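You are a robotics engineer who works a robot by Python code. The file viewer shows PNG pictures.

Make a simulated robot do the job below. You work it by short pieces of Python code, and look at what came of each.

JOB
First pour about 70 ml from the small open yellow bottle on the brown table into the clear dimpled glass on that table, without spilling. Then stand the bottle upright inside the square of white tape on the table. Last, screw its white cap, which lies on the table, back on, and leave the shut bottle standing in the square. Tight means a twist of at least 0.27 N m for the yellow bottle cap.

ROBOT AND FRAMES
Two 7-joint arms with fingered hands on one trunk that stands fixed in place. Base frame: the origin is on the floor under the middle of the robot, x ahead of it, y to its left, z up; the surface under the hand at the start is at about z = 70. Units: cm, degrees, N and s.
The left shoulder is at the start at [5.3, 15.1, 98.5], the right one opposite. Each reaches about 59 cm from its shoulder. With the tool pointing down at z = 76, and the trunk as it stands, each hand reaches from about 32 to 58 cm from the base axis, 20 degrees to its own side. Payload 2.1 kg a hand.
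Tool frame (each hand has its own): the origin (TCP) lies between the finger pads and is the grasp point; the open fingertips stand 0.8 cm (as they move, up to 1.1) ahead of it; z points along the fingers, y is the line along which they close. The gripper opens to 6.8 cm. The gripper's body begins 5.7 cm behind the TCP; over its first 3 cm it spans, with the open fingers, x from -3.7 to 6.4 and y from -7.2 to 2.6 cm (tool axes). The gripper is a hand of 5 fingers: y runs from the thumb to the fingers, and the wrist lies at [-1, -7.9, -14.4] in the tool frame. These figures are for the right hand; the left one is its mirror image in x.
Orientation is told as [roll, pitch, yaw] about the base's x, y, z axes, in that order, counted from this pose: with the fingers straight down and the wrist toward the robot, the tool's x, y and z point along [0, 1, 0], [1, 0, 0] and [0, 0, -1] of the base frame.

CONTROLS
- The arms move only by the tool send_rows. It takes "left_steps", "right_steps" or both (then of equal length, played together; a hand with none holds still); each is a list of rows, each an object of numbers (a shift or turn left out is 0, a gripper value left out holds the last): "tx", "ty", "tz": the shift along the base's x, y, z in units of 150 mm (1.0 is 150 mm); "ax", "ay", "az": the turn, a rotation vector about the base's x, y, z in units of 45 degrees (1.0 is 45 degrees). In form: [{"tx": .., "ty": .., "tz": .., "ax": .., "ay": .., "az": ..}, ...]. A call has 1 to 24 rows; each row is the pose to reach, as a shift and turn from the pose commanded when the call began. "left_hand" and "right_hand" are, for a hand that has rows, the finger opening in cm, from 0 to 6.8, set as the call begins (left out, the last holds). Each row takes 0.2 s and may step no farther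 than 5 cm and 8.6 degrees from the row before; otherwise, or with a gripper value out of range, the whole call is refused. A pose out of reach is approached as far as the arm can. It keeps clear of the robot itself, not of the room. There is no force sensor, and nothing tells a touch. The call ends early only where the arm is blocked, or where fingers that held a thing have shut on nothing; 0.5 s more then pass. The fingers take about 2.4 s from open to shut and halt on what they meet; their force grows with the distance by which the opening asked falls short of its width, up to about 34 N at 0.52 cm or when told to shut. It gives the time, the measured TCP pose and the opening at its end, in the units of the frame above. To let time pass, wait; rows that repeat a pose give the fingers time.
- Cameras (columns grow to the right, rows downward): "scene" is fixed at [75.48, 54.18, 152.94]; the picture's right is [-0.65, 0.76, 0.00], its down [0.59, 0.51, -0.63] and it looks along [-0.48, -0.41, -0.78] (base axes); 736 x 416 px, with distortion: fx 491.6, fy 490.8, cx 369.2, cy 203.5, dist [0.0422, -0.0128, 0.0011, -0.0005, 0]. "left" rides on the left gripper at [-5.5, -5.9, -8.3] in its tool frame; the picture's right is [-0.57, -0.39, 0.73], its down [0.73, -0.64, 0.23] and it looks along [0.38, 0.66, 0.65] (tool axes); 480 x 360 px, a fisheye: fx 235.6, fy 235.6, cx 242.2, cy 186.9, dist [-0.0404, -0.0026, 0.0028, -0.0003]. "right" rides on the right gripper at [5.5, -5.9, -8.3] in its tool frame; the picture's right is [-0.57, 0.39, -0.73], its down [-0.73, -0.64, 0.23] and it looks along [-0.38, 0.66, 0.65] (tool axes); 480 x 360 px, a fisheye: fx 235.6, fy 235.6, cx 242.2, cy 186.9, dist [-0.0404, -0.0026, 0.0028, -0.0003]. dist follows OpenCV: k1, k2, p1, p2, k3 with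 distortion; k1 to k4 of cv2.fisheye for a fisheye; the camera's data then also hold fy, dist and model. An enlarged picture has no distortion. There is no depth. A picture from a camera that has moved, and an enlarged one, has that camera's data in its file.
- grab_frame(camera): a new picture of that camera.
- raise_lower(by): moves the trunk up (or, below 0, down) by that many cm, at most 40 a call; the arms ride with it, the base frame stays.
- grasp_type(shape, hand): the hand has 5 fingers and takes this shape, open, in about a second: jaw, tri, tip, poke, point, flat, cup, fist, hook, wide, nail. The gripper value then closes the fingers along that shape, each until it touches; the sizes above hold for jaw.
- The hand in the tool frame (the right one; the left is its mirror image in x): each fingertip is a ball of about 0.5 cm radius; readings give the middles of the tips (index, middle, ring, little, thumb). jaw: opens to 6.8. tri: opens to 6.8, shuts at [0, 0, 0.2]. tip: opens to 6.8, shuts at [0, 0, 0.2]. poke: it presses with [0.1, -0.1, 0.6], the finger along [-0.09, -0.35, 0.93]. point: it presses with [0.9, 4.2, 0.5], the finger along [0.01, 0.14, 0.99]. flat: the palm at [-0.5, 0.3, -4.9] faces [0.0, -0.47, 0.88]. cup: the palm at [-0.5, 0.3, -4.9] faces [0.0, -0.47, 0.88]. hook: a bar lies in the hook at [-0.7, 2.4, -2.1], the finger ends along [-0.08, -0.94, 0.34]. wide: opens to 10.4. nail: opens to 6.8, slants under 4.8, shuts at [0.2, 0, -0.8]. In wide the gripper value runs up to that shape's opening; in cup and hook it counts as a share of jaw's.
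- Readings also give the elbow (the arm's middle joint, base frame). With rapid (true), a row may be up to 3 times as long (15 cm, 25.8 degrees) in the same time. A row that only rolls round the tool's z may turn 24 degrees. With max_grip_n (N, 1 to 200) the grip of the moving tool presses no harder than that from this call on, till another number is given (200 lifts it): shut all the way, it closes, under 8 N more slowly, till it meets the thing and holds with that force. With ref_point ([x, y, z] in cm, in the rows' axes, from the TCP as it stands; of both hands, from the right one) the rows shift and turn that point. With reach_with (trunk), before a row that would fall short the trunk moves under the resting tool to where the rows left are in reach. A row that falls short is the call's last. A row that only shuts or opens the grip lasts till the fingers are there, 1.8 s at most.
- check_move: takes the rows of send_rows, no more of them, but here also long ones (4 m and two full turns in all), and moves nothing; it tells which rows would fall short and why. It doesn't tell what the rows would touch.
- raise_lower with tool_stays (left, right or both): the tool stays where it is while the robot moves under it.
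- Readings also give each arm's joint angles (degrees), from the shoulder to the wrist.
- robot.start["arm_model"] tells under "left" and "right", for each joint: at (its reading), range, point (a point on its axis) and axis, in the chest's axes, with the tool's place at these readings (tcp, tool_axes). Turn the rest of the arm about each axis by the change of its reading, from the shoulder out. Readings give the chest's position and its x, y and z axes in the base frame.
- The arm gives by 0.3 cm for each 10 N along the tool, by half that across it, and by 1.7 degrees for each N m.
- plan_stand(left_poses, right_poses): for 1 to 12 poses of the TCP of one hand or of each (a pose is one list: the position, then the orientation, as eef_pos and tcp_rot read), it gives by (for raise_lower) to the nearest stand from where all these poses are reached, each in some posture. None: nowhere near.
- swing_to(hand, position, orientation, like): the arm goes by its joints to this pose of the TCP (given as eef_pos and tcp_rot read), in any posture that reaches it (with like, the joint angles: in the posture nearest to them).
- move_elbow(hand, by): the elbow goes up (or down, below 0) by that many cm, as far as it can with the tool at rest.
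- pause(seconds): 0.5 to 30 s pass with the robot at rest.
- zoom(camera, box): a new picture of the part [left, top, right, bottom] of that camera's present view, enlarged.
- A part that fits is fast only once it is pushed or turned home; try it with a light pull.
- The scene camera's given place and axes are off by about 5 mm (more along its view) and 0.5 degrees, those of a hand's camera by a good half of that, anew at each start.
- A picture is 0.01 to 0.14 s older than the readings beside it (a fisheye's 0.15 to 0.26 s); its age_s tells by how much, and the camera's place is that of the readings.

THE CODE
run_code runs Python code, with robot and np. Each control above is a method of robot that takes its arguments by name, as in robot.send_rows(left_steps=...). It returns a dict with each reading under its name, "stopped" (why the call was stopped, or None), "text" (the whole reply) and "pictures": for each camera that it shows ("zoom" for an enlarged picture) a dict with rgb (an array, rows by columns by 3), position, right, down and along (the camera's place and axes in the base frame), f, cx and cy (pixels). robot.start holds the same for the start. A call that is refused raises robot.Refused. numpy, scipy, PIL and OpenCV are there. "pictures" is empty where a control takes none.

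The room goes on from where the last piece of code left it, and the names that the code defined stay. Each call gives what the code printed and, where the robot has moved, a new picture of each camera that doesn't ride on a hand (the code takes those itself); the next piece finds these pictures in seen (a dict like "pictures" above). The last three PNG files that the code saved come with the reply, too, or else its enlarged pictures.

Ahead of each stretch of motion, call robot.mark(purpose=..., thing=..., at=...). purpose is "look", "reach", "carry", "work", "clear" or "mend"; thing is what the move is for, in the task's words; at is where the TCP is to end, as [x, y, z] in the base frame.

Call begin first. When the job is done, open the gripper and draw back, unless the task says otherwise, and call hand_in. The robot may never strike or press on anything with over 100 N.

Request:
begin()

```text
The code runs in /workdir/runs/start0.
clock: 0.0
left_eef_pos: [26.3, 32.17, 107.72]
left_tcp_rot: [-0.1, 0.0, -0.1]
left_gripper_width: 6.78
left_shape: jaw
left_fingertips: [[-0.46, 3.79, 0.15], [0.71, 3.87, 0.32], [1.77, 3.93, -0.05], [2.77, 3.73, -1.23], [-0.01, -3.92, 0.02]]
left_joint angles: [21.2, 105.7, 40.4, 94.7, 105.8, -103.3, 15.0]
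left_elbow: [5.53, 35.69, 106.14]
right_eef_pos: [41.57, -0.34, 108.17]
right_tcp_rot: [-0.1, 0.1, 0.0]
right_gripper_width: 6.8
right_shape: jaw
right_fingertips: [[0.43, 3.82, 0.17], [-0.75, 3.95, 0.29], [-1.82, 3.89, -0.05], [-2.71, 3.71, -1.2], [-0.02, -3.96, 0.13]]
right_joint angles: [118.4, -2.0, -42.7, 57.6, 45.4, -115.9, 41.2]
right_elbow: [25.32, -12.58, 107.69]
trunk travel left (down, up): [-22.7, 67.7]
chest position: [3.69, 0.23, 98.77]
chest axes: [[0.9881, -0.0005, -0.154], [0.0002, 1.0, -0.0021], [0.154, 0.002, 0.9881]]
at 0 s; pictures: scene
```

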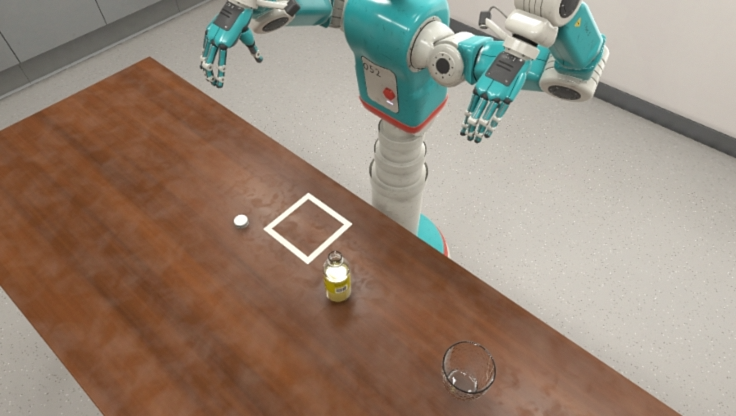

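```python
import numpy as np, cv2, json
from PIL import Image
print(robot.start.keys())
print(robot.start['arm_model'])
sc=robot.start['pictures']['scene']
print({k:v for k,v in sc.items() if k!='rgb'})
Z={}
for n,b in dict(bottle=[298,240,378,315],glass=[425,330,515,410],cap=[215,200,270,245]).items():
    r=robot.zoom(camera='scene',box=b)
    Z[n]=r['pictures']['zoom']
    print(n,{k:v for k,v in Z[n].items() if k!='rgb'},Z[n]['rgb'].shape)
print(r['text'])
```

```text
dict_keys(['stopped', 'text', 'clock', 'left_eef_pos', 'left_tcp_rot', 'left_gripper_width', 'left_shape', 'left_fingertips', 'left_joint angles', 'left_elbow', 'right_eef_pos', 'right_tcp_rot', 'right_gripper_width', 'right_shape', 'right_fingertips', 'right_joint angles', 'right_elbow', 'trunk travel left (down, up)', 'chest position', 'chest axes', 'pictures', 'arm_model'])
{'left': {'at': [21.24, 105.66, 40.39, 94.66, 105.76, -103.32, 14.99], 'range': [[-66.0, 170.0], [-23.0, 147.0], [-147.0, 147.0], [2.0, 144.0], [-164.0, 164.0], [-115.0, 115.0], [-172.0, 172.0]], 'point': [[1.58, 8.97, 0.0], [1.58, 14.88, 0.01], [0.93, 21.19, 1.67], [0.63, 35.45, 7.72], [3.62, 36.21, 13.93], [10.29, 32.72, 25.38], [14.25, 32.74, 21.57]], 'axis': [[0.0003, -1.0, -0.002], [0.9305, -0.0005, 0.3662], [0.0992, -0.9623, -0.2531], [0.8715, 0.2067, -0.4447], [-0.4867, 0.2541, -0.8358], [-0.1791, -0.9655, -0.1892], [-0.7199, -0.0025, 0.6941]], 'slides': [False, False, False, False, False, False, False], 'tcp': [20.38, 31.78, 12.42], 'tool_axes': [[-0.0004, 1.0, 0.0032], [0.9876, -0.0001, 0.1572], [0.1572, 0.0032, -0.9876]]}, 'right': {'at': [118.4, -2.05, -42.73, 57.56, 45.4, -115.93, 41.15], 'range': [[-66.0, 170.0], [-23.0, 147.0], [-147.0, 147.0], [2.0, 144.0], [-164.0, 164.0], [-115.0, 115.0], [-172.0, 172.0]], 'point':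 [[1.59, -9.37, -0.04], [1.59, -15.29, -0.05], [7.34, -15.06, 3.09], [19.8, -12.81, 12.02], [23.18, -9.85, 17.3], [25.31, -1.76, 28.16], [29.26, -1.75, 24.34]], 'axis': [[0.0003, -1.0, -0.002], [0.4794, 0.0019, -0.8776], [0.877, 0.035, 0.4791], [-0.302, -0.7354, 0.6066], [0.155, 0.5899, 0.7924], [0.4576, -0.7538, 0.4716], [0.7196, 0.0025, -0.6944]], 'slides': [False, False, False, False, False, False, False], 'tcp': [35.39, -0.73, 15.2], 'tool_axes': [[-0.0009, 1.0, 0.0026], [0.9876, 0.0005, 0.1568], [0.1568, 0.0027, -0.9876]]}}
{'position': array([ 75.48,  54.18, 152.94]), 'right': array([-0.6544,  0.7561,  0.    ]), 'down': array([ 0.5867,  0.5078, -0.6308]), 'along': array([-0.477 , -0.4128, -0.7759]), 'f': 491.6, 'cx': 369.2, 'cy': 203.5, 'fy': 490.8, 'dist': array([ 0.0422, -0.0128,  0.0011, -0.0005,  0.    ]), 'model': 'radial', 'age_s': 0.078}
bottle {'position': array([ 75.48,  54.18, 152.94]), 'right': array([-0.6544,  0.7561,  0.    ]), 'down': array([ 0.5867,  0.5078, -0.6308]), 'along': array([-0.477 , -0.4128, -0.7759]), 'f': 2731.8, 'cx': 540.9, 'cy': -203.1, 'age_s': 0.078} (416, 736, 3)
glass {'position': array([ 75.48,  54.18, 152.94]), 'right': array([-0.6544,  0.7561,  0.    ]), 'down': array([ 0.5867,  0.5078, -0.6308]), 'along': array([-0.477 , -0.4128, -0.7759]), 'f': 2579.8, 'cx': -157.7, 'cy': -660.1, 'age_s': 0.078} (416, 736, 3)
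cap {'position': array([ 75.48,  54.18, 152.94]), 'right': array([-0.6544,  0.7561,  0.    ]), 'down': array([ 0.5867,  0.5078, -0.6308]), 'along': array([-0.477 , -0.4128, -0.7759]), 'f': 4549.8, 'cx': 1536.1, 'cy': 32.5, 'age_s': 0.078} (416, 736, 3)
9.26 times; it has an f, cx and cy of its own
at 0 s; pictures: 002_zoom.png, 003_zoom.png, 004_zoom.png
```

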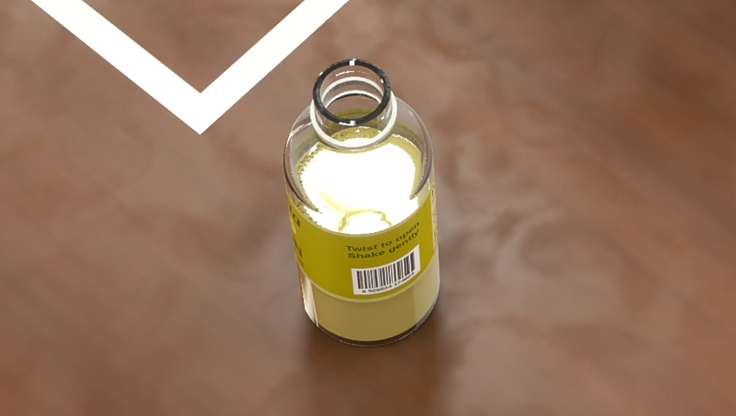

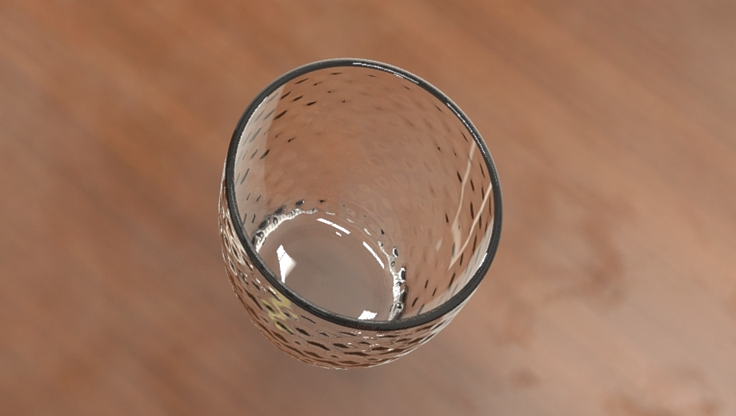

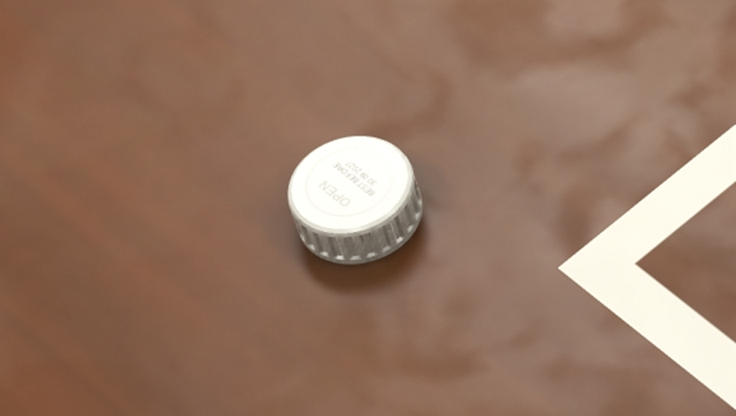

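```python
def ray(p,u,v):
    K=np.array([[p['f'],0,p['cx']],[0,p.get('fy',p['f']),p['cy']],[0,0,1.]])
    pt=np.array([[[u,v]]],float)
    if p.get('dist') is not None:
        if p.get('model')=='radial':
            x,y=cv2.undistortPoints(pt,K,np.array(p['dist'],float))[0,0]
        else:
            x,y=cv2.fisheye.undistortPoints(pt,K,np.array(p['dist'],float)[:4])[0,0]
    else:
        x,y=(u-p['cx'])/p['f'],(v-p['cy'])/p['f']
    d=x*np.array(p['right'])+y*np.array(p['down'])+np.array(p['along'])
    return np.array(p['position'],float),d/np.linalg.norm(d)
def onz(p,u,v,z):
    o,d=ray(p,u,v); return o+d*(z-o[2])/d[2]
def proj(p,P):
    P=np.atleast_2d(np.array(P,float))-np.array(p['position'])
    C=np.stack([P@np.array(p['right']),P@np.array(p['down']),P@np.array(p['along'])],1)
    K=np.array([[p['f'],0,p['cx']],[0,p.get('fy',p['f']),p['cy']],[0,0,1.]])
    if p.get('dist') is not None:
        if p.get('model')=='radial':
            return cv2.projectPoints(C,np.zeros(3),np.zeros(3),K,np.array(p['dist'],float))[0][:,0]
        r=np.hypot(C[:,0],C[:,1]); th=np.arctan2(r,C[:,2]); k=p['dist']
        td=th*(1+k[0]*th**2+k[1]*th**4+k[2]*th**6+k[3]*th**8)
        s=td/np.maximum(r,1e-9)
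        return np.stack([K[0,0]*C[:,0]*s+K[0,2],K[1,1]*C[:,1]*s+K[1,2]],1)
    return np.stack([p['f']*C[:,0]/C[:,2]+p['cx'],p['f']*C[:,1]/C[:,2]+p['cy']],1)
def tri(*rays):
    A=np.zeros((3,3));b=np.zeros(3)
    for o,d in rays:
        M=np.eye(3)-np.outer(d,d);A+=M;b+=M@o
    P=np.linalg.solve(A,b)
    return P,[np.linalg.norm(np.cross(P-o,d)) for o,d in rays]
np.set_printoptions(precision=2,suppress=True,linewidth=150)
H={}
for c in ['left','right']:
    H[c]=robot.grab_frame(camera=c)['pictures'][c]
    print({k:v for k,v in H[c].items() if k!='rgb'})
    Image.fromarray(H[c]['rgb']).resize((960,720),Image.LANCZOS).save(c+'.png')
for n,(u,v) in dict(a=(309,193),b=(352,224),c=(309,264),d=(264,230),tc=(150,57),te=(680,416),tl=(0,133),tm=(0,277),tn=(105,416)).items():
    print(n,onz(sc,u,v,70))
print(onz(Z['bottle'],372,300,70),onz(Z['cap'],362,218,70),onz(Z['glass'],325,275,70))
```

```text
{'position': array([ 20.48,  26.75, 115.83]), 'right': array([-0.39, -0.57, -0.73]), 'down': array([-0.64,  0.73, -0.23]), 'along': array([ 0.66,  0.38, -0.65]), 'f': 235.6, 'cx': 242.2, 'cy': 186.9, 'fy': 235.6, 'dist': array([-0.04, -0.  ,  0.  , -0.  ]), 'model': 'fisheye', 'age_s': 0.183}
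{'position': array([ 35.72,   5.3 , 116.48]), 'right': array([ 0.39, -0.56,  0.73]), 'down': array([-0.64, -0.73, -0.23]), 'along': array([ 0.66, -0.38, -0.65]), 'f': 235.6, 'cx': 242.2, 'cy': 186.9, 'fy': 235.6, 'dist': array([-0.04, -0.  ,  0.  , -0.  ]), 'model': 'fisheye', 'age_s': 0.23}
a [30.93 -1.97 70.  ]
b [31.06 10.96 70.  ]
c [43.92 11.16 70.  ]
d [44.17 -1.83 70.  ]
tc [ 24.56 -71.96  70.  ]
te [25.07 75.75 70.  ]
tl [ 66.02 -71.56  70.  ]
tm [ 84.08 -31.31  70.  ]
tn [84.82  6.82 70.  ]
[44.94 20.15 70.  ] [46.07 -6.58 70.  ] [43.55 46.97 70.  ]
at 0 s; pictures: left.png, right.png
```

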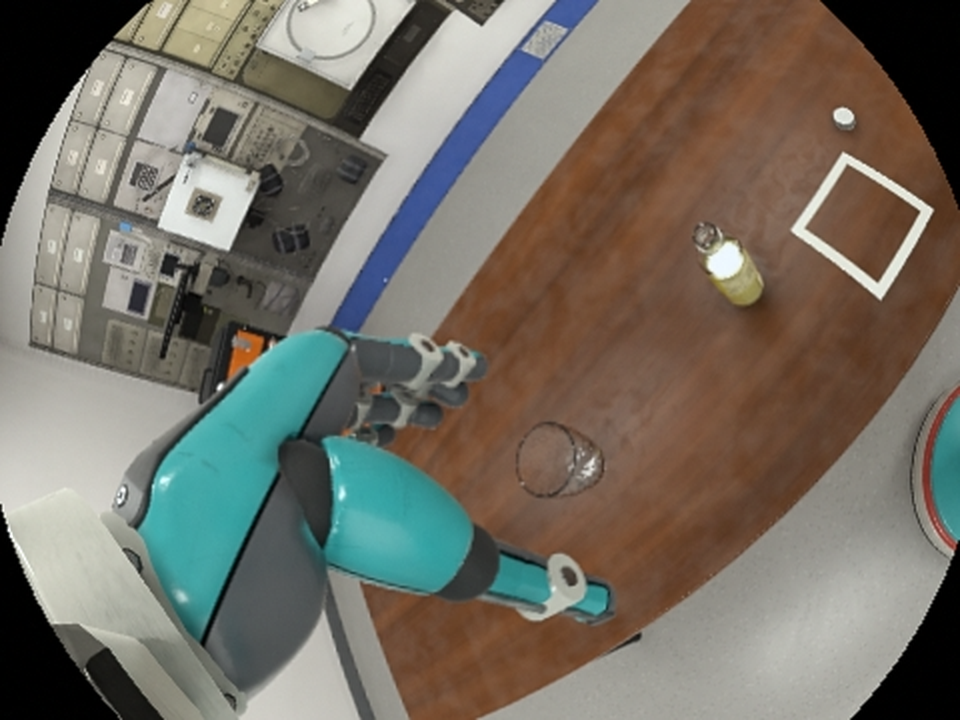

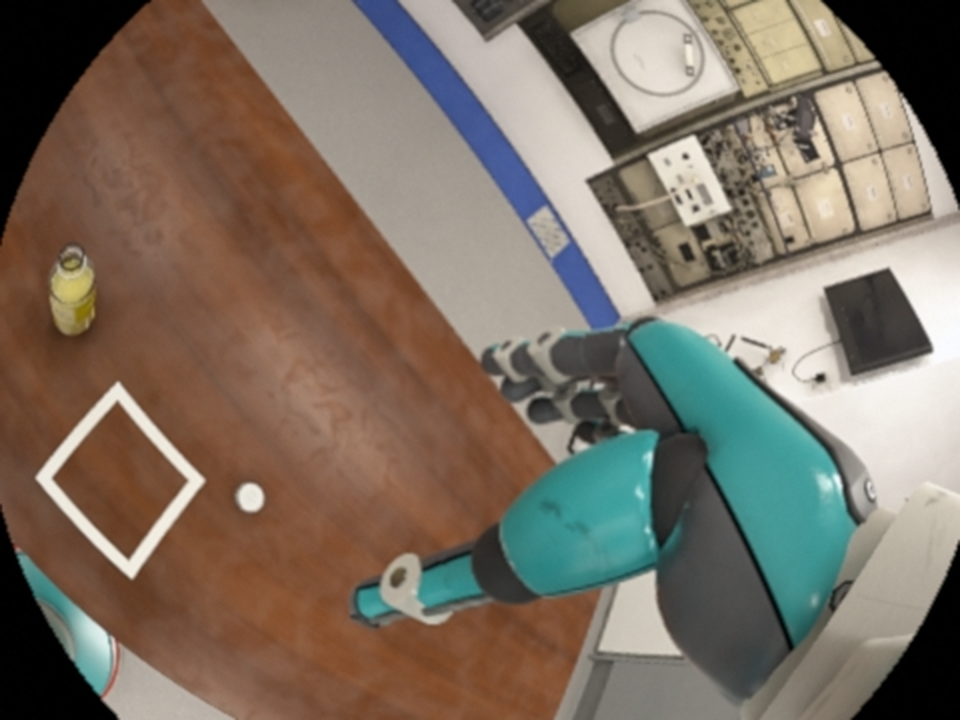

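```python
def h(u,v): return ((u+.5)/2-.5,(v+.5)/2-.5)
L,R=H['left'],H['right']
pts=dict(a=((309,193),(934,210),(132,579)),b=((352,224),(881,298),(36,478)),c=((309,264),(791,230),(118,381)),d=((264,230),(845,152),(206,481)),cap=((240.7,220.5),(843,117),(250,497)),mouth=((335,256.6),(706,235),(72,258)))
for n,(s,l,r_) in pts.items():
    print(n,tri(ray(sc,*s),ray(L,*h(*l)),ray(R,*h(*r_))),tri(ray(L,*h(*l)),ray(R,*h(*r_)))[0])
Z['Lb']=robot.zoom(camera='left',box=[325,100,405,160])['pictures']['zoom']
Z['Lg']=robot.zoom(camera='left',box=[240,200,320,260])['pictures']['zoom']
Z['Rb']=robot.zoom(camera='right',box=[0,115,80,175])['pictures']['zoom']
for n in ['Lb','Lg','Rb']: print({k:v for k,v in Z[n].items() if k!='rgb'},Z[n]['rgb'].shape)
```

```text
a (array([31.17, -1.28, 70.08]), [np.float64(0.5278226103273137), np.float64(0.6734192228671025), np.float64(0.15911031866148198)]) [31.24 -1.46 68.8 ]
b (array([31.23, 11.54, 70.26]), [np.float64(0.3985729961317361), np.float64(0.5325098242287477), np.float64(0.1862130471930116)]) [31.24 11.66 69.41]
c (array([44.05, 11.68, 70.2 ]), [np.float64(0.3700948669994783), np.float64(0.48237906519877616), np.float64(0.1292400719700949)]) [44.36 11.78 69.16]
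d (array([44.15, -1.48, 69.7 ]), [np.float64(0.45641019585301695), np.float64(0.5284918017368331), np.float64(0.08073652317089888)]) [44.48 -1.63 68.56]
cap (array([46.14, -5.77, 70.95]), [np.float64(0.7512071650173983), np.float64(0.777255189101526), np.float64(0.18097712311500863)]) [46.51 -5.95 69.62]
mouth (array([44.48, 20.12, 81.82]), [np.float64(0.4734991289776308), np.float64(0.5630750629176063), np.float64(0.12154979300379133)]) [44.81 20.46 80.94]
{'position': array([ 20.48,  26.75, 115.83]), 'right': array([-0.39, -0.57, -0.73]), 'down': array([-0.64,  0.73, -0.23]), 'along': array([ 0.66,  0.38, -0.65]), 'f': 878.3, 'cx': -325.7, 'cy': 507.7, 'age_s': 0.183} (480, 480, 3)
{'position': array([ 20.48,  26.75, 115.83]), 'right': array([-0.39, -0.57, -0.73]), 'down': array([-0.64,  0.73, -0.23]), 'along': array([ 0.66,  0.38, -0.65]), 'f': 1303.0, 'cx': 12.6, 'cy': -16.0, 'age_s': 0.183} (480, 480, 3)
{'position': array([ 35.72,   5.3 , 116.48]), 'right': array([ 0.39, -0.56,  0.73]), 'down': array([-0.64, -0.73, -0.23]), 'along': array([ 0.66, -0.38, -0.65]), 'f': 230.5, 'cx': 494.1, 'cy': 494.1, 'age_s': 0.23} (480, 480, 3)
at 0 s; pictures: 007_zoom.png, 008_zoom.png, 009_zoom.png
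```

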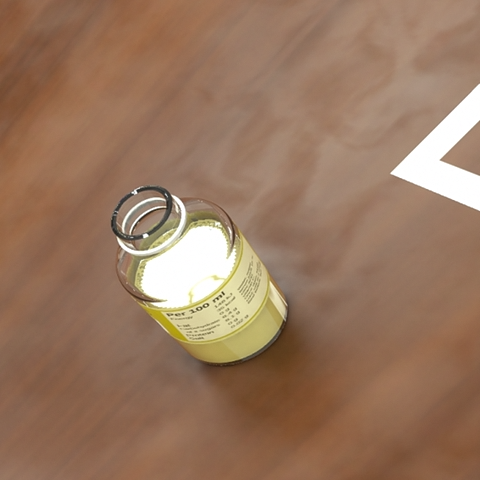

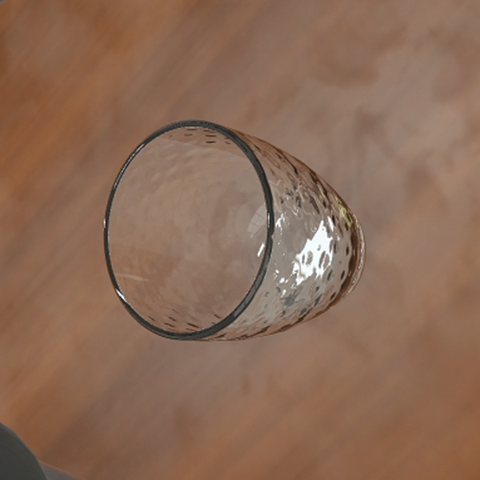

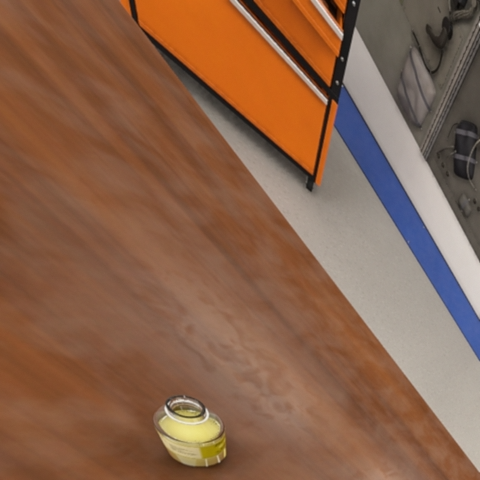

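```python
from scipy.optimize import least_squares
from scipy.spatial.transform import Rotation as Rot
def crop(p,box,s,name,grid=True):
    im=Image.fromarray(p['rgb'] if isinstance(p,dict) else p).crop(box).resize(((box[2]-box[0])*s,(box[3]-box[1])*s),Image.BICUBIC)
    a=np.array(im)
    if grid:
        st=20 if s>=3 else 50
        for u in range((box[0]//st+1)*st,box[2],st):
            x=int((u+.5-box[0])*s); cv2.line(a,(x,0),(x,8),(0,255,255),1); cv2.putText(a,str(u),(x-12,22),0,0.4,(0,255,255),1)
        for v in range((box[1]//st+1)*st,box[3],st):
            y=int((v+.5-box[1])*s); cv2.line(a,(0,y),(8,y),(0,255,255),1); cv2.putText(a,str(v),(10,y+4),0,0.4,(0,255,255),1)
    Image.fromarray(a).save(name)
Z['b2']=robot.zoom(camera='scene',box=[310,247,366,307])['pictures']['zoom']
Z['Lb2']=robot.zoom(camera='left',box=[342,108,386,155])['pictures']['zoom']
Z['Rb2']=robot.zoom(camera='right',box=[24,120,50,170])['pictures']['zoom']
crop(Z['b2'],[220,0,520,416],3,'b2.png')
crop(Z['Lb2'],[0,0,480,480],2,'Lb2.png')
crop(Z['Rb2'],[0,0,480,480],2,'Rb2.png')
```

```text
at 0 s; pictures: b2.png, Lb2.png, Rb2.png
```

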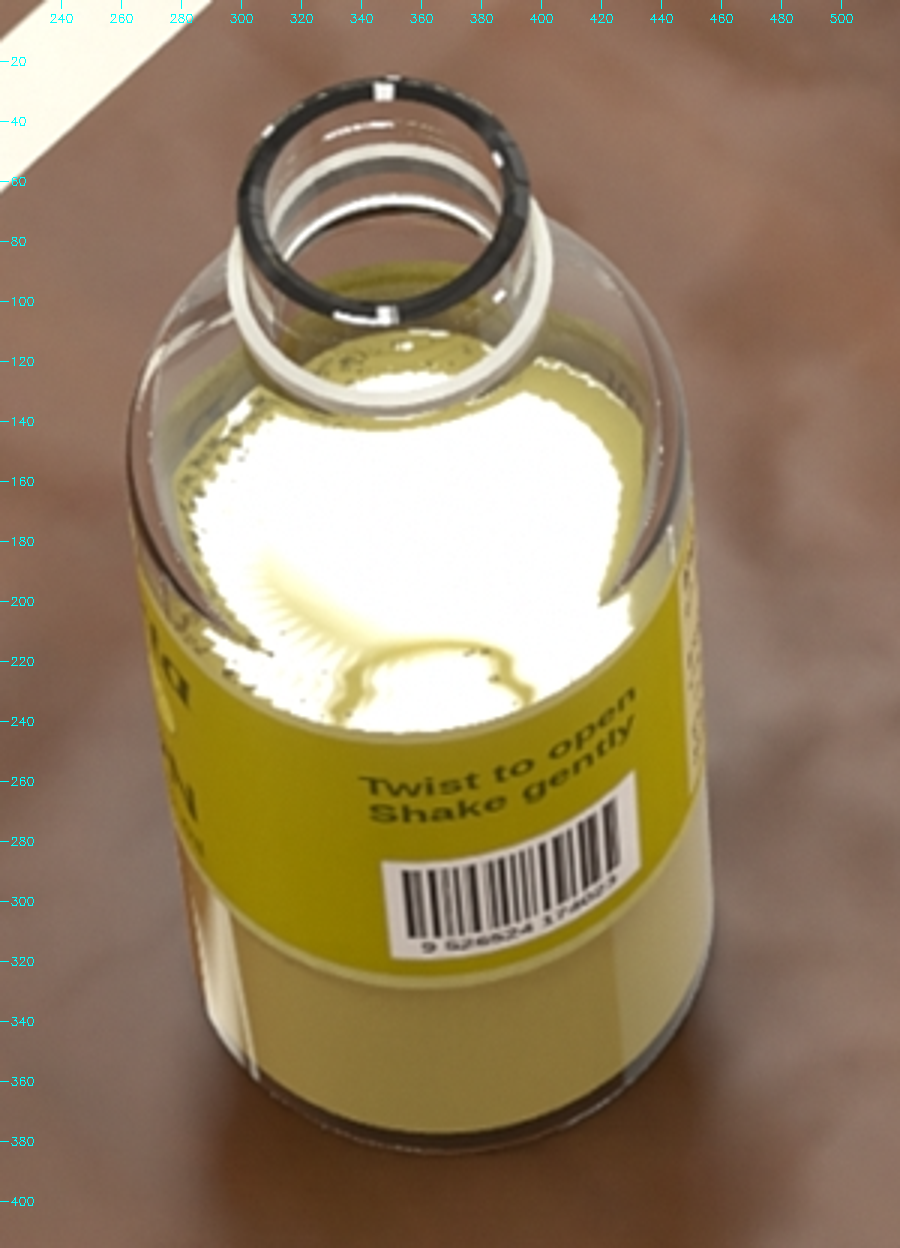

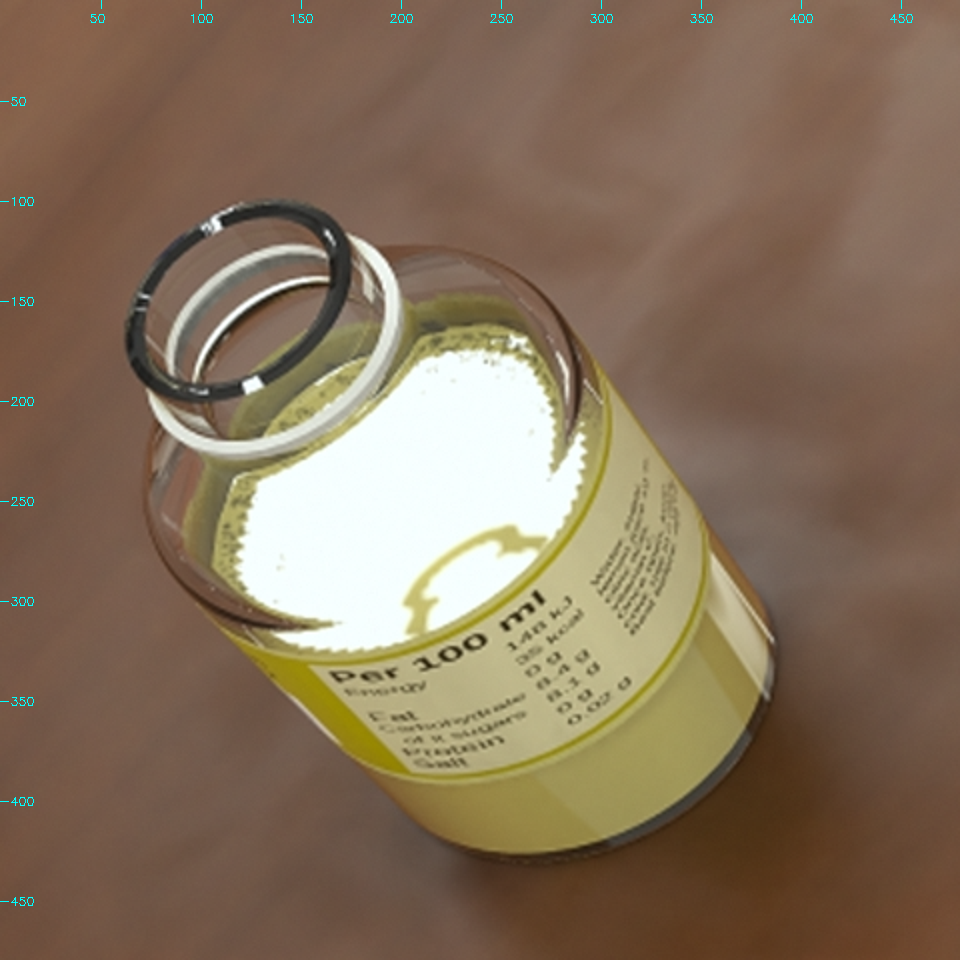

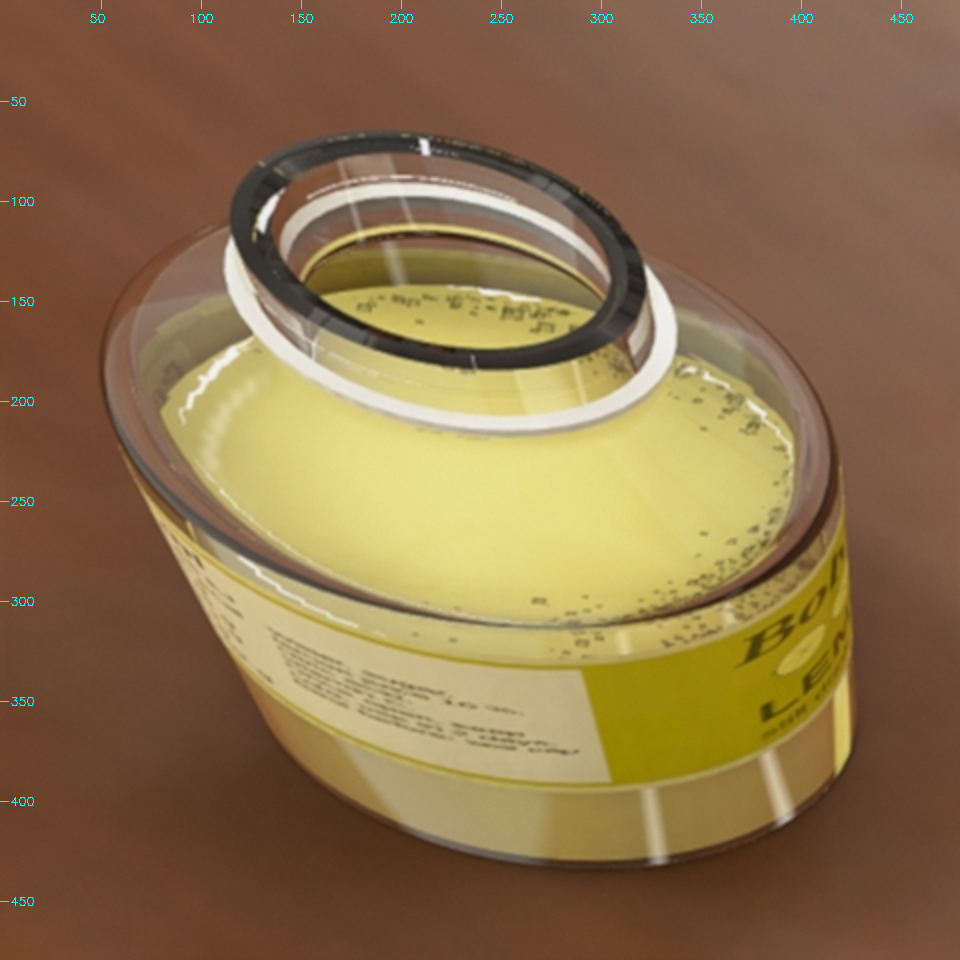

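```python
sq0=dict(a=[31.17,-1.28,70],b=[31.23,11.54,70],c=[44.05,11.68,70],d=[44.15,-1.48,70])
Z['ssq']=robot.zoom(camera='scene',box=[228,188,358,270])['pictures']['zoom']
Z['Lsq']=robot.zoom(camera='left',box=[392,72,470,153])['pictures']['zoom']
Z['Rsq']=robot.zoom(camera='right',box=[14,186,136,294])['pictures']['zoom']
```

```text
at 0 s; pictures: 013_zoom.png, 014_zoom.png, 015_zoom.png
```

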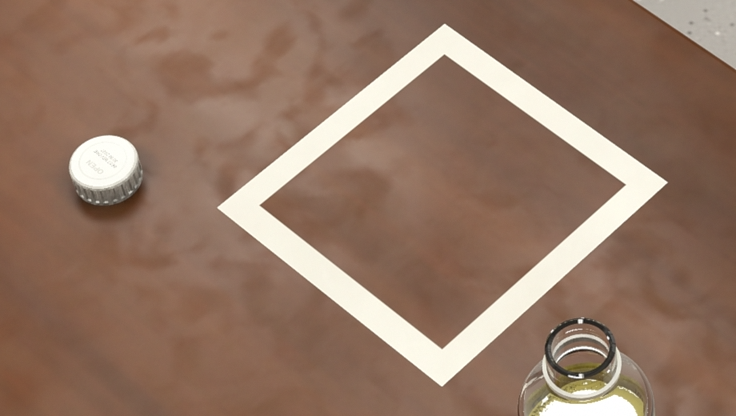

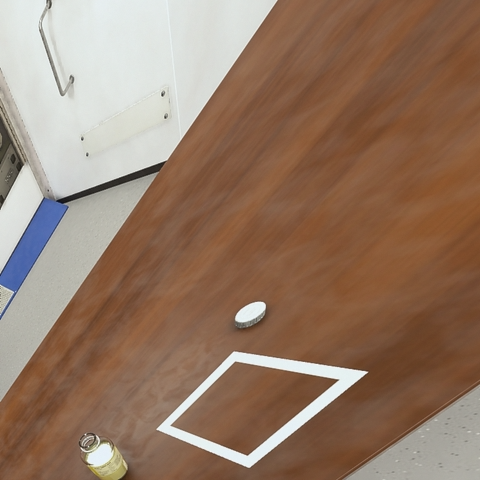

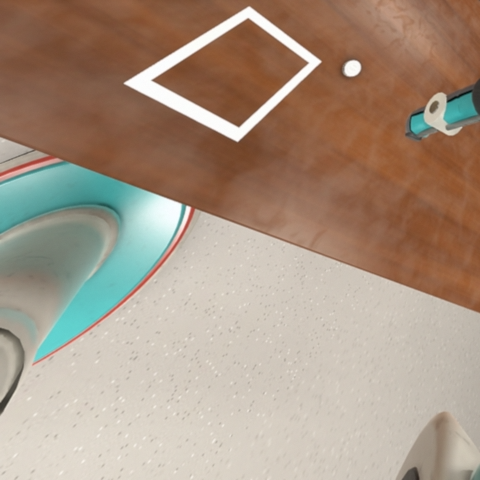

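```python
R0=np.array([[0,1,0],[1,0,0],[0,0,-1.]]).T
def RofRPY(rpy): return Rot.from_euler('xyz',rpy,degrees=True).as_matrix()@R0
def RPYofR(Rm): return Rot.from_matrix(Rm@R0.T).as_euler('xyz',degrees=True)
st=robot.start
def tips(s,hd): return np.array(s[hd+'_eef_pos'])+np.array(s[hd+'_fingertips'])@RofRPY(s[hd+'_tcp_rot']).T
def draw(p,P,name,s=2,box=None,r=2,col=(255,0,0)):
    rgb=p['rgb']
    if box is None: box=[0,0,rgb.shape[1],rgb.shape[0]]
    a=np.array(Image.fromarray(rgb).crop(box).resize(((box[2]-box[0])*s,(box[3]-box[1])*s),Image.BICUBIC))
    for u,v in proj(p,P):
        if abs(u)<5000 and abs(v)<5000: cv2.circle(a,(int((u+.5-box[0])*s),int((v+.5-box[1])*s)),r,col,-1)
    Image.fromarray(a).save(name)
Z['sl']=robot.zoom(camera='scene',box=[440,70,540,150])['pictures']['zoom']
Z['sr']=robot.zoom(camera='scene',box=[185,20,285,100])['pictures']['zoom']
draw(Z['sl'],tips(st,'left'),'sl.png');draw(Z['sr'],tips(st,'right'),'sr.png')
print(proj(Z['sl'],tips(st,'left'))*2,proj(Z['sr'],tips(st,'right'))*2)
```

```text
[[467.21 658.  ]
 [537.6  712.05]
 [609.68 731.19]
 [702.62 690.4 ]
 [816.12 372.2 ]] [[ 605.97  704.95]
 [ 547.28  681.63]
 [ 497.09  628.74]
 [ 447.4   529.26]
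 [1007.11  437.86]]
at 0 s; pictures: sl.png, sr.png
```

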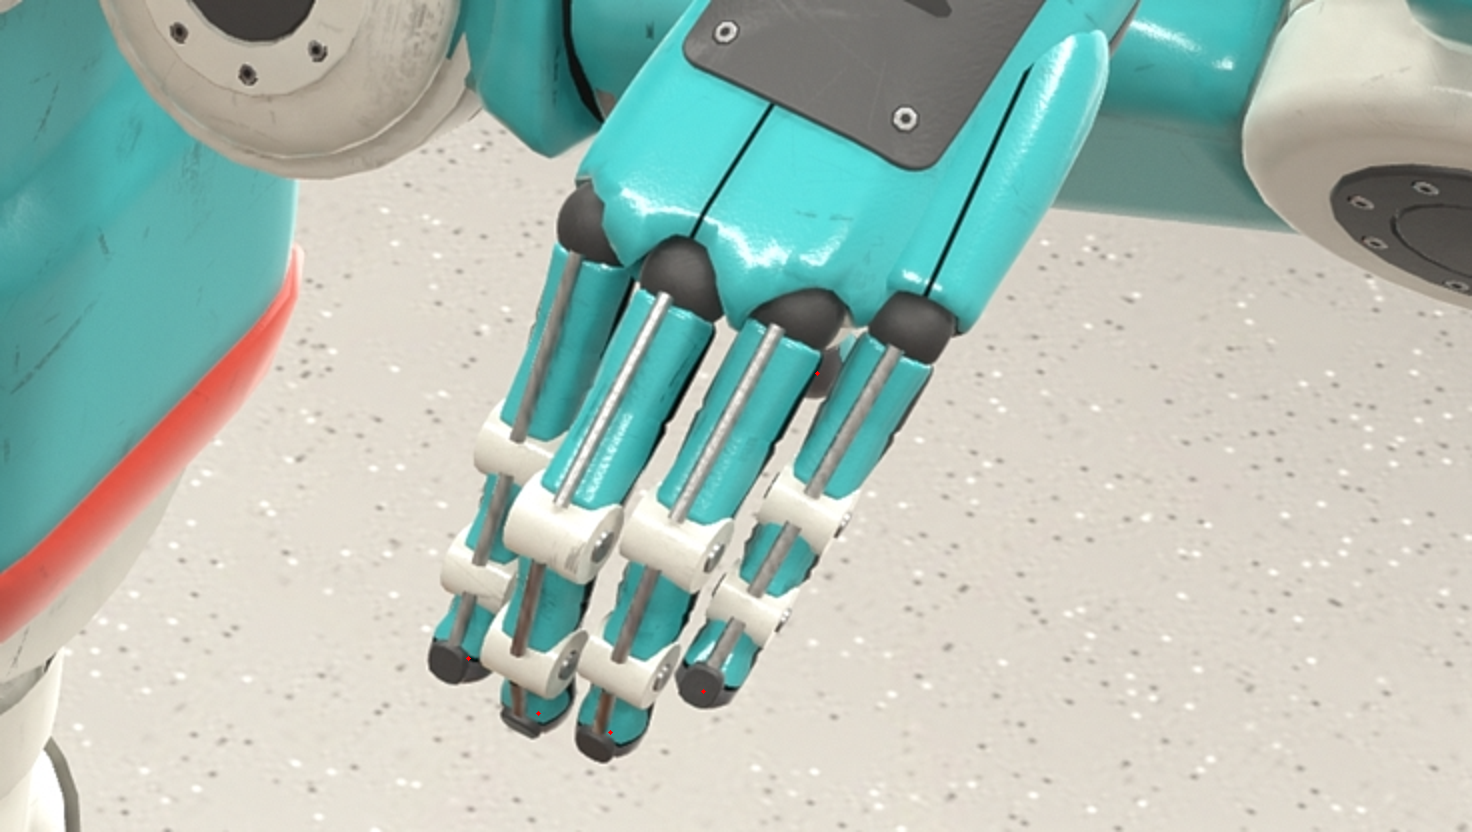

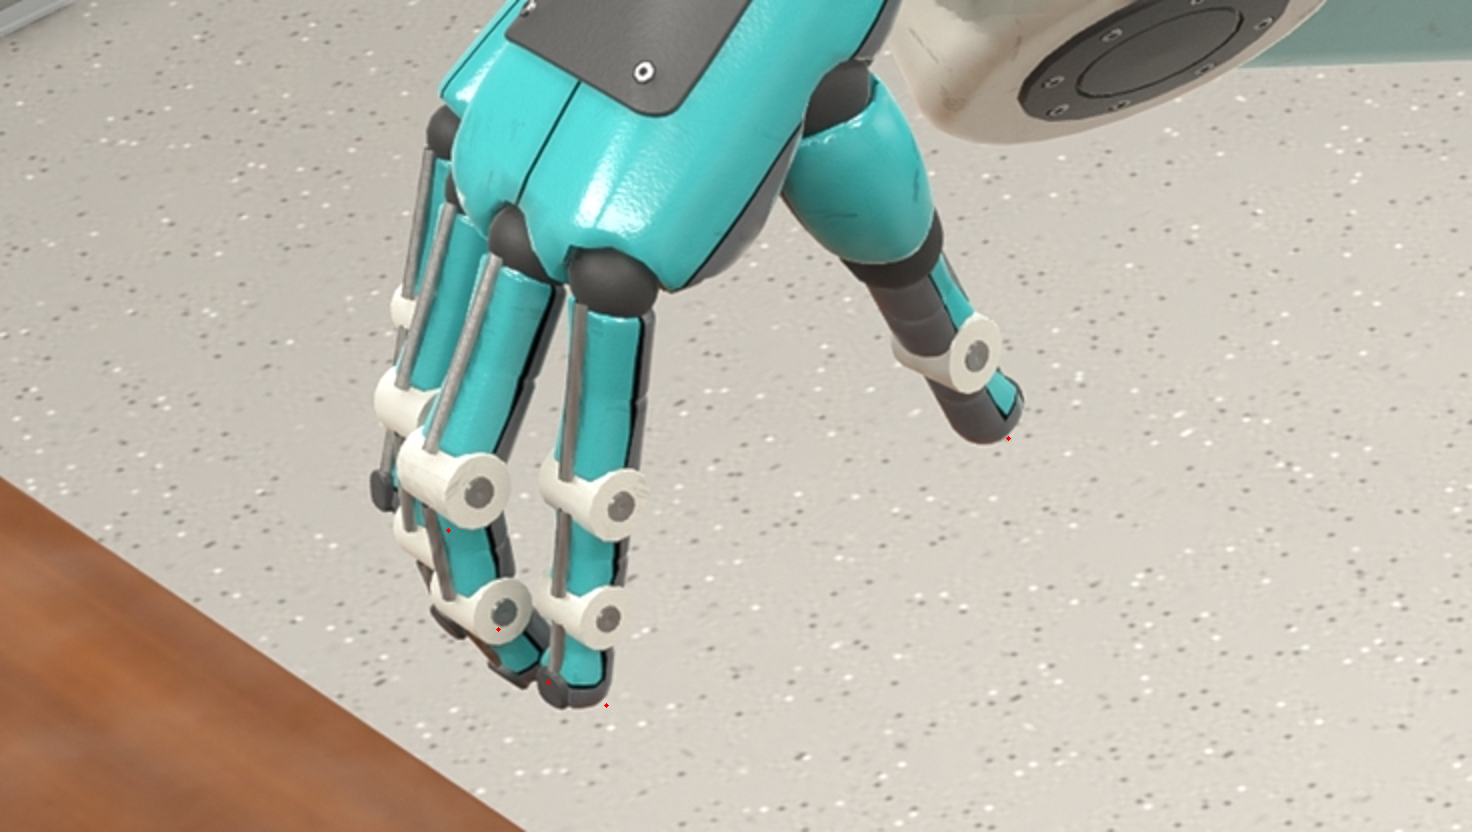

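```python
Z['Lt']=robot.zoom(camera='left',box=[170,160,320,320])['pictures']['zoom']
Z['Rt']=robot.zoom(camera='right',box=[165,160,315,320])['pictures']['zoom']
draw(Z['Lt'],tips(st,'left'),'Lt.png');draw(Z['Rt'],tips(st,'right'),'Rt.png')
crop(Z['glass'],[200,40,520,390],3,'g.png')
```

```text
at 0 s; pictures: Lt.png, Rt.png, g.png
```

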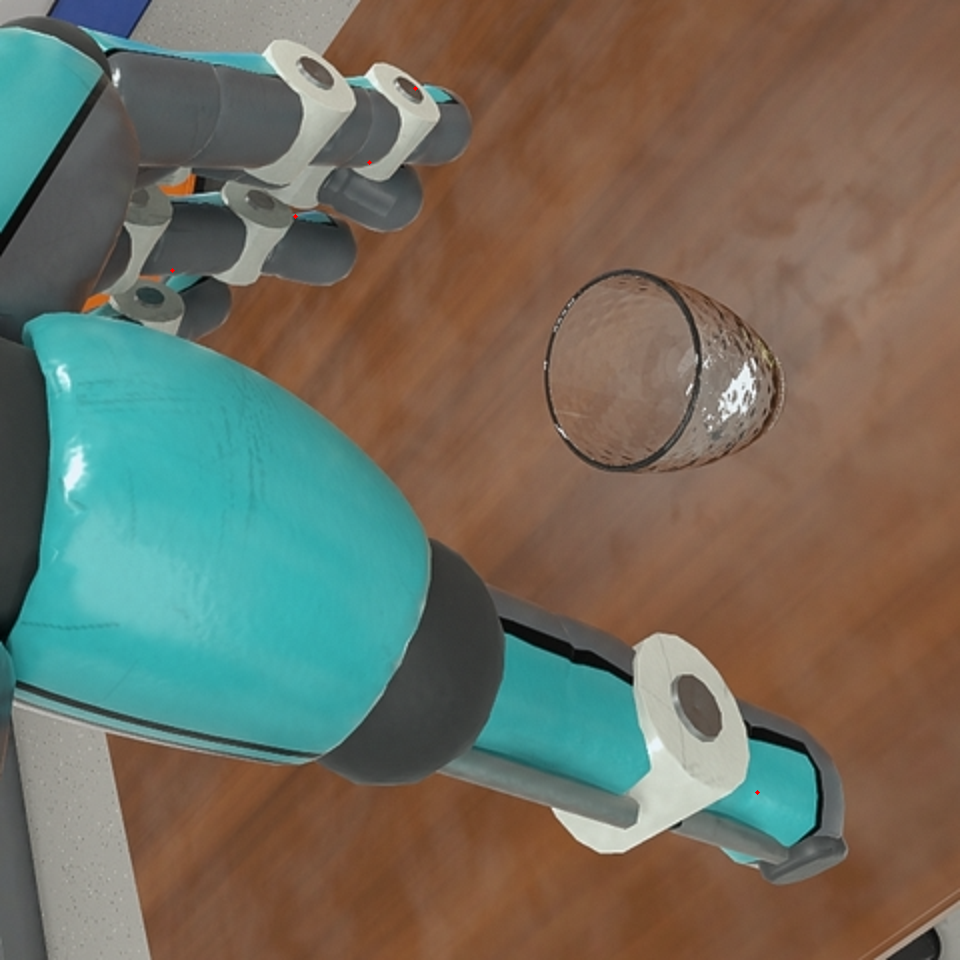

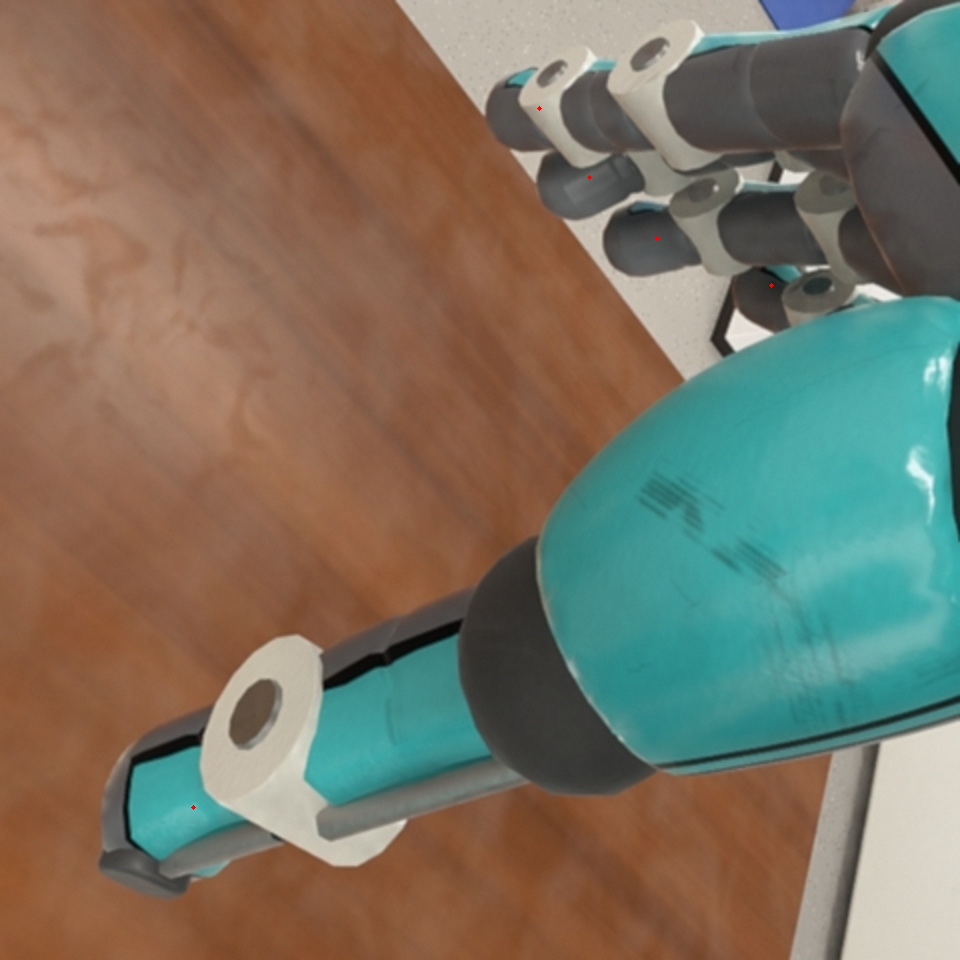

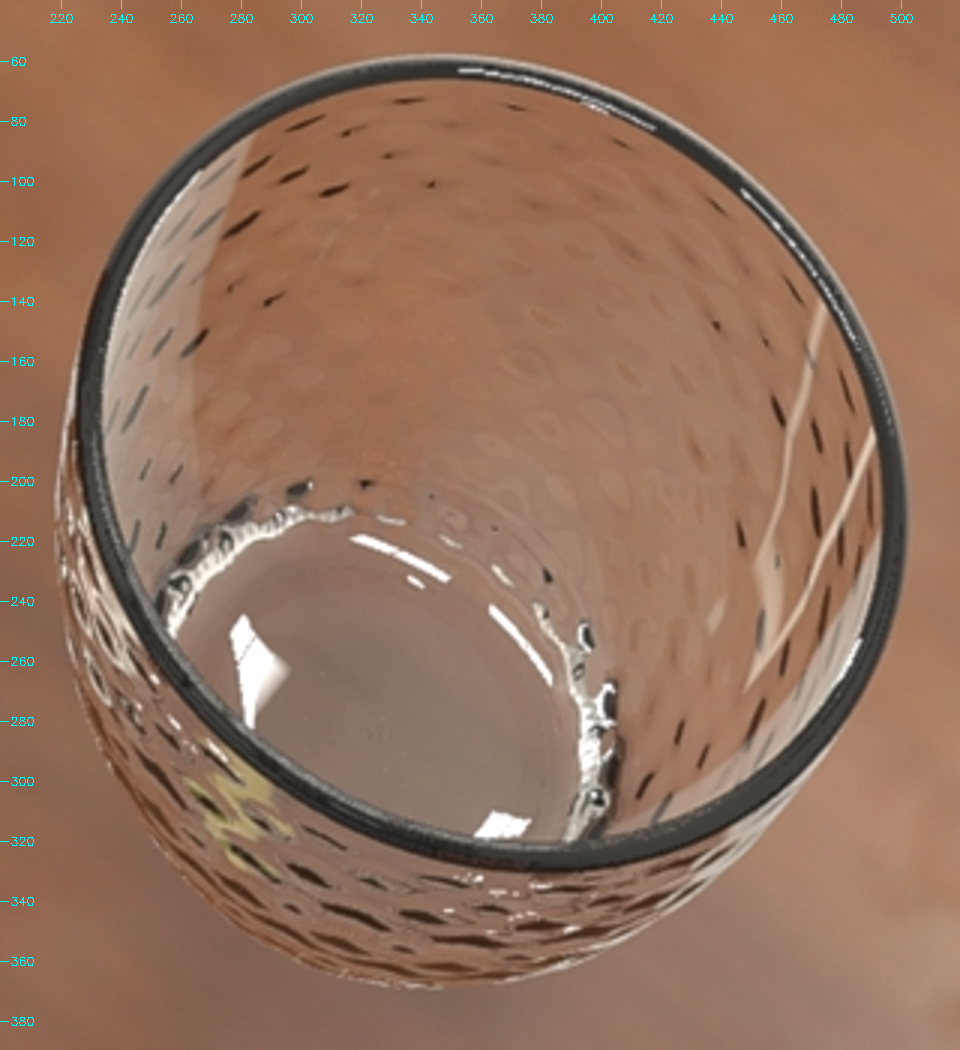

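```python
def und(pts,s,box=(0,0)): return [((x+.5)/s-.5+box[0],(y+.5)/s-.5+box[1]) for x,y in pts]
def corr(p,c):
    # c: shift in camera axes (cm), rotvec in camera axes (deg)
    M=np.stack([p['right'],p['down'],p['along']],1).astype(float)
    U,_,Vt=np.linalg.svd(M);M=U@Vt
    q=dict(p); q['position']=np.array(p['position'])+M@c[:3]
    M2=M@Rot.from_rotvec(np.radians(c[3:])).as_matrix()
    q['right'],q['down'],q['along']=M2.T
    return q
def rres(p,uv,P):
    o,d=ray(p,*uv); v=np.array(P)-o; return v-d*(v@d)
def cres(p,uvs,c,r):
    return np.array([np.linalg.norm(onz(p,u,v,c[2])[:2]-c[:2])-r for u,v in uvs])
sqobs=dict(ssq=[(444.5,23),(667.5,182),(442,387),(217,207.5)],Lsq=[(368,371.5),(249.5,467.5),(156,429),(235,351)],Rsq=[(238,141.5),(123,82.5),(249,6.5),(321.5,61.5)])
mouth=dict(b2=und([(238,205),(385,76),(529,195),(385,324),(280,112),(490,112),(490,283),(283,292)],3,(220,0)),
 Lb2=und([(124,340),(270,199),(352,265),(200,403),(180,239),(305,357),(145,388),(330,215)],2),
 Rb2=und([(230,215),(380,131),(647,285),(490,369),(560,172),(320,332)],2))
bot=dict(b2=und([(450,1153),(300,1112),(600,1112),(700,990)],3,(220,0)),Lb2=und([(540,864),(670,829),(752,745),(450,849)],2),Rb2=und([(630,869),(500,856),(380,817),(780,838)],2))
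grim=dict(glass=und([(440,53),(78,400),(908,520),(560,872),(200,143),(760,175),(200,725),(815,765)],3,(200,40)),Lg=[(103.5,237),(195,120),(274.5,220),(187,340),(135,147),(250,146),(247,303),(131,312)])
capt=dict(cap=[(288,194),(358,135.5),(414,178),(345,234)])
tipobs=dict(sl=('left',[0,1,2,3,4],und([(463,647),(538,700),(612,722),(706,676),(815,363)],2)),sr=('right',[4,0,1],und([(985,407),(577,674),(522,652)],2)),
 Lt=('left',[0,1,2,3,4],und([(432,126),(387,194),(321,248),(195,304),(770,785)],2)),Rt=('right',[0,1,2,3,4],und([(526,112),(573,182),(640,240),(769,296),(178,800)],2)))
def camof(n): return 1 if n[0]=='L' else 2 if n[0]=='R' else 0
def res(x,verbose=False):
    C=x[:18].reshape(3,6); cx,cy,zt,yaw,s,bx,by,bh,rm,rb,gx,gy,gh,gr=x[18:]
    out={}
    out['prior']=np.concatenate([C[0]/[.4,.4,.8,.4,.4,.4],C[1]/[.2,.2,.3,.25,.25,.25],C[2]/[.2,.2,.3,.25,.25,.25],[(zt-70)/.5]])
    Q=lambda n: corr(Z[n],C[camof(n)])
    Rz=Rot.from_euler('z',yaw,degrees=True).as_matrix()
    cs=np.array([[-1,-1,0],[-1,1,0],[1,1,0],[1,-1,0]])*s/2@Rz.T+[cx,cy,zt]
    for n,o in sqobs.items(): out['sq'+n]=np.concatenate([rres(Q(n),uv,P) for uv,P in zip(o,cs)])/(.04 if n=='ssq' else .08)
    for n,o in mouth.items(): out['m'+n]=cres(Q(n),o,np.array([bx,by,zt+bh]),rm)/.04
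    for n,o in bot.items(): out['b'+n]=cres(Q(n),o,np.array([bx,by,zt+.05]),rb)/.06
    for n,o in grim.items(): out['g'+n]=cres(Q(n),o,np.array([gx,gy,zt+gh]),gr)/.06
    for n,(hd,ii,o) in tipobs.items():
        T=tips(st,hd); out['t'+n]=np.concatenate([rres(Q(n),uv,T[i]) for i,uv in zip(ii,o)])/.12
    if verbose:
        for k,v in out.items(): print(k,v)
    return np.concatenate(list(out.values()))
x0=np.r_[np.zeros(18),37.6,5,70,0,13,44.5,20.1,11.8,1.3,2.5,43.5,47,9,4.2]
sol=least_squares(res,x0); res(sol.x,True)
sd=np.sqrt(np.diag(np.linalg.inv(sol.jac.T@sol.jac)))
CAL=sol.x[:18].reshape(3,6); print(CAL); print(sol.x[18:]); print(sd[18:])
```

```text
prior [ 0.13 -0.34  0.9  -0.57  0.28 -0.29 -0.96 -1.77 -2.47  0.65  0.4  -0.01  0.83 -0.31 -0.14  0.04 -0.41  0.03  0.23]
sqssq [ 0.17  0.21 -0.23 -0.01  0.1  -0.05 -0.18 -0.52  0.34 -0.09 -0.18  0.15]
sqLsq [-0.58 -0.15 -0.05  0.05  0.58 -0.17 -0.66  0.15 -0.39  0.98  0.52  0.19]
sqRsq [-0.35  0.31 -0.01 -0.26 -0.86 -0.09  0.75  0.15  0.15  0.29  0.09  0.04]
mb2 [-0.01 -0.06 -0.61 -0.02  0.81 -0.45 -0.02 -0.16]
mLb2 [ 0.11  0.06 -0.16 -0.11 -0.62 -0.41  0.55  0.11]
mRb2 [ 0.15 -0.4  -0.32 -0.3   0.49  1.35]
bb2 [-0.32 -0.56  0.37  0.13]
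bLb2 [-0.    0.7  -0.36  0.84]
bRb2 [-0.26 -1.15 -0.63  1.26]
gglass [ 0.22 -0.56 -0.49 -0.1  -0.73  1.25  0.87  0.25]
gLg [ 0.22 -0.85  0.34  0.38  0.39  0.69 -0.87 -1.  ]
tsl [-0.39  0.05  0.37 -0.07 -0.2   0.17 -0.14 -0.42  0.33  0.1  -0.14 -0.04 -0.65 -0.06  0.79]
tsr [ 0.15  0.01 -0.14  0.2   0.17 -0.34  0.48 -0.17 -0.11]
tLt [ 0.14 -0.07  0.1   0.08 -0.03  0.06  0.41 -0.01  0.45  0.41 -0.74 -0.33  0.12  0.79  0.54]
tRt [-0.08 -0.15  0.    0.15 -0.26  0.35 -0.06 -0.46  0.33  0.2   0.87 -0.75 -0.66 -0.2  -0.02]
[[ 0.05 -0.14  0.72 -0.23  0.11 -0.12]
 [-0.19 -0.35 -0.74  0.16  0.1  -0.  ]
 [ 0.17 -0.06 -0.04  0.01 -0.1   0.01]]
[37.59  4.99 70.12 -0.01 12.99 44.49 20.07 12.01  1.19  2.35 44.   47.25  8.69  4.01]
[0.08 0.1  0.2  0.16 0.05 0.07 0.06 0.1  0.01 0.03 0.09 0.09 0.14 0.02]
at 0 s; pictures: none, as the robot has not moved
```

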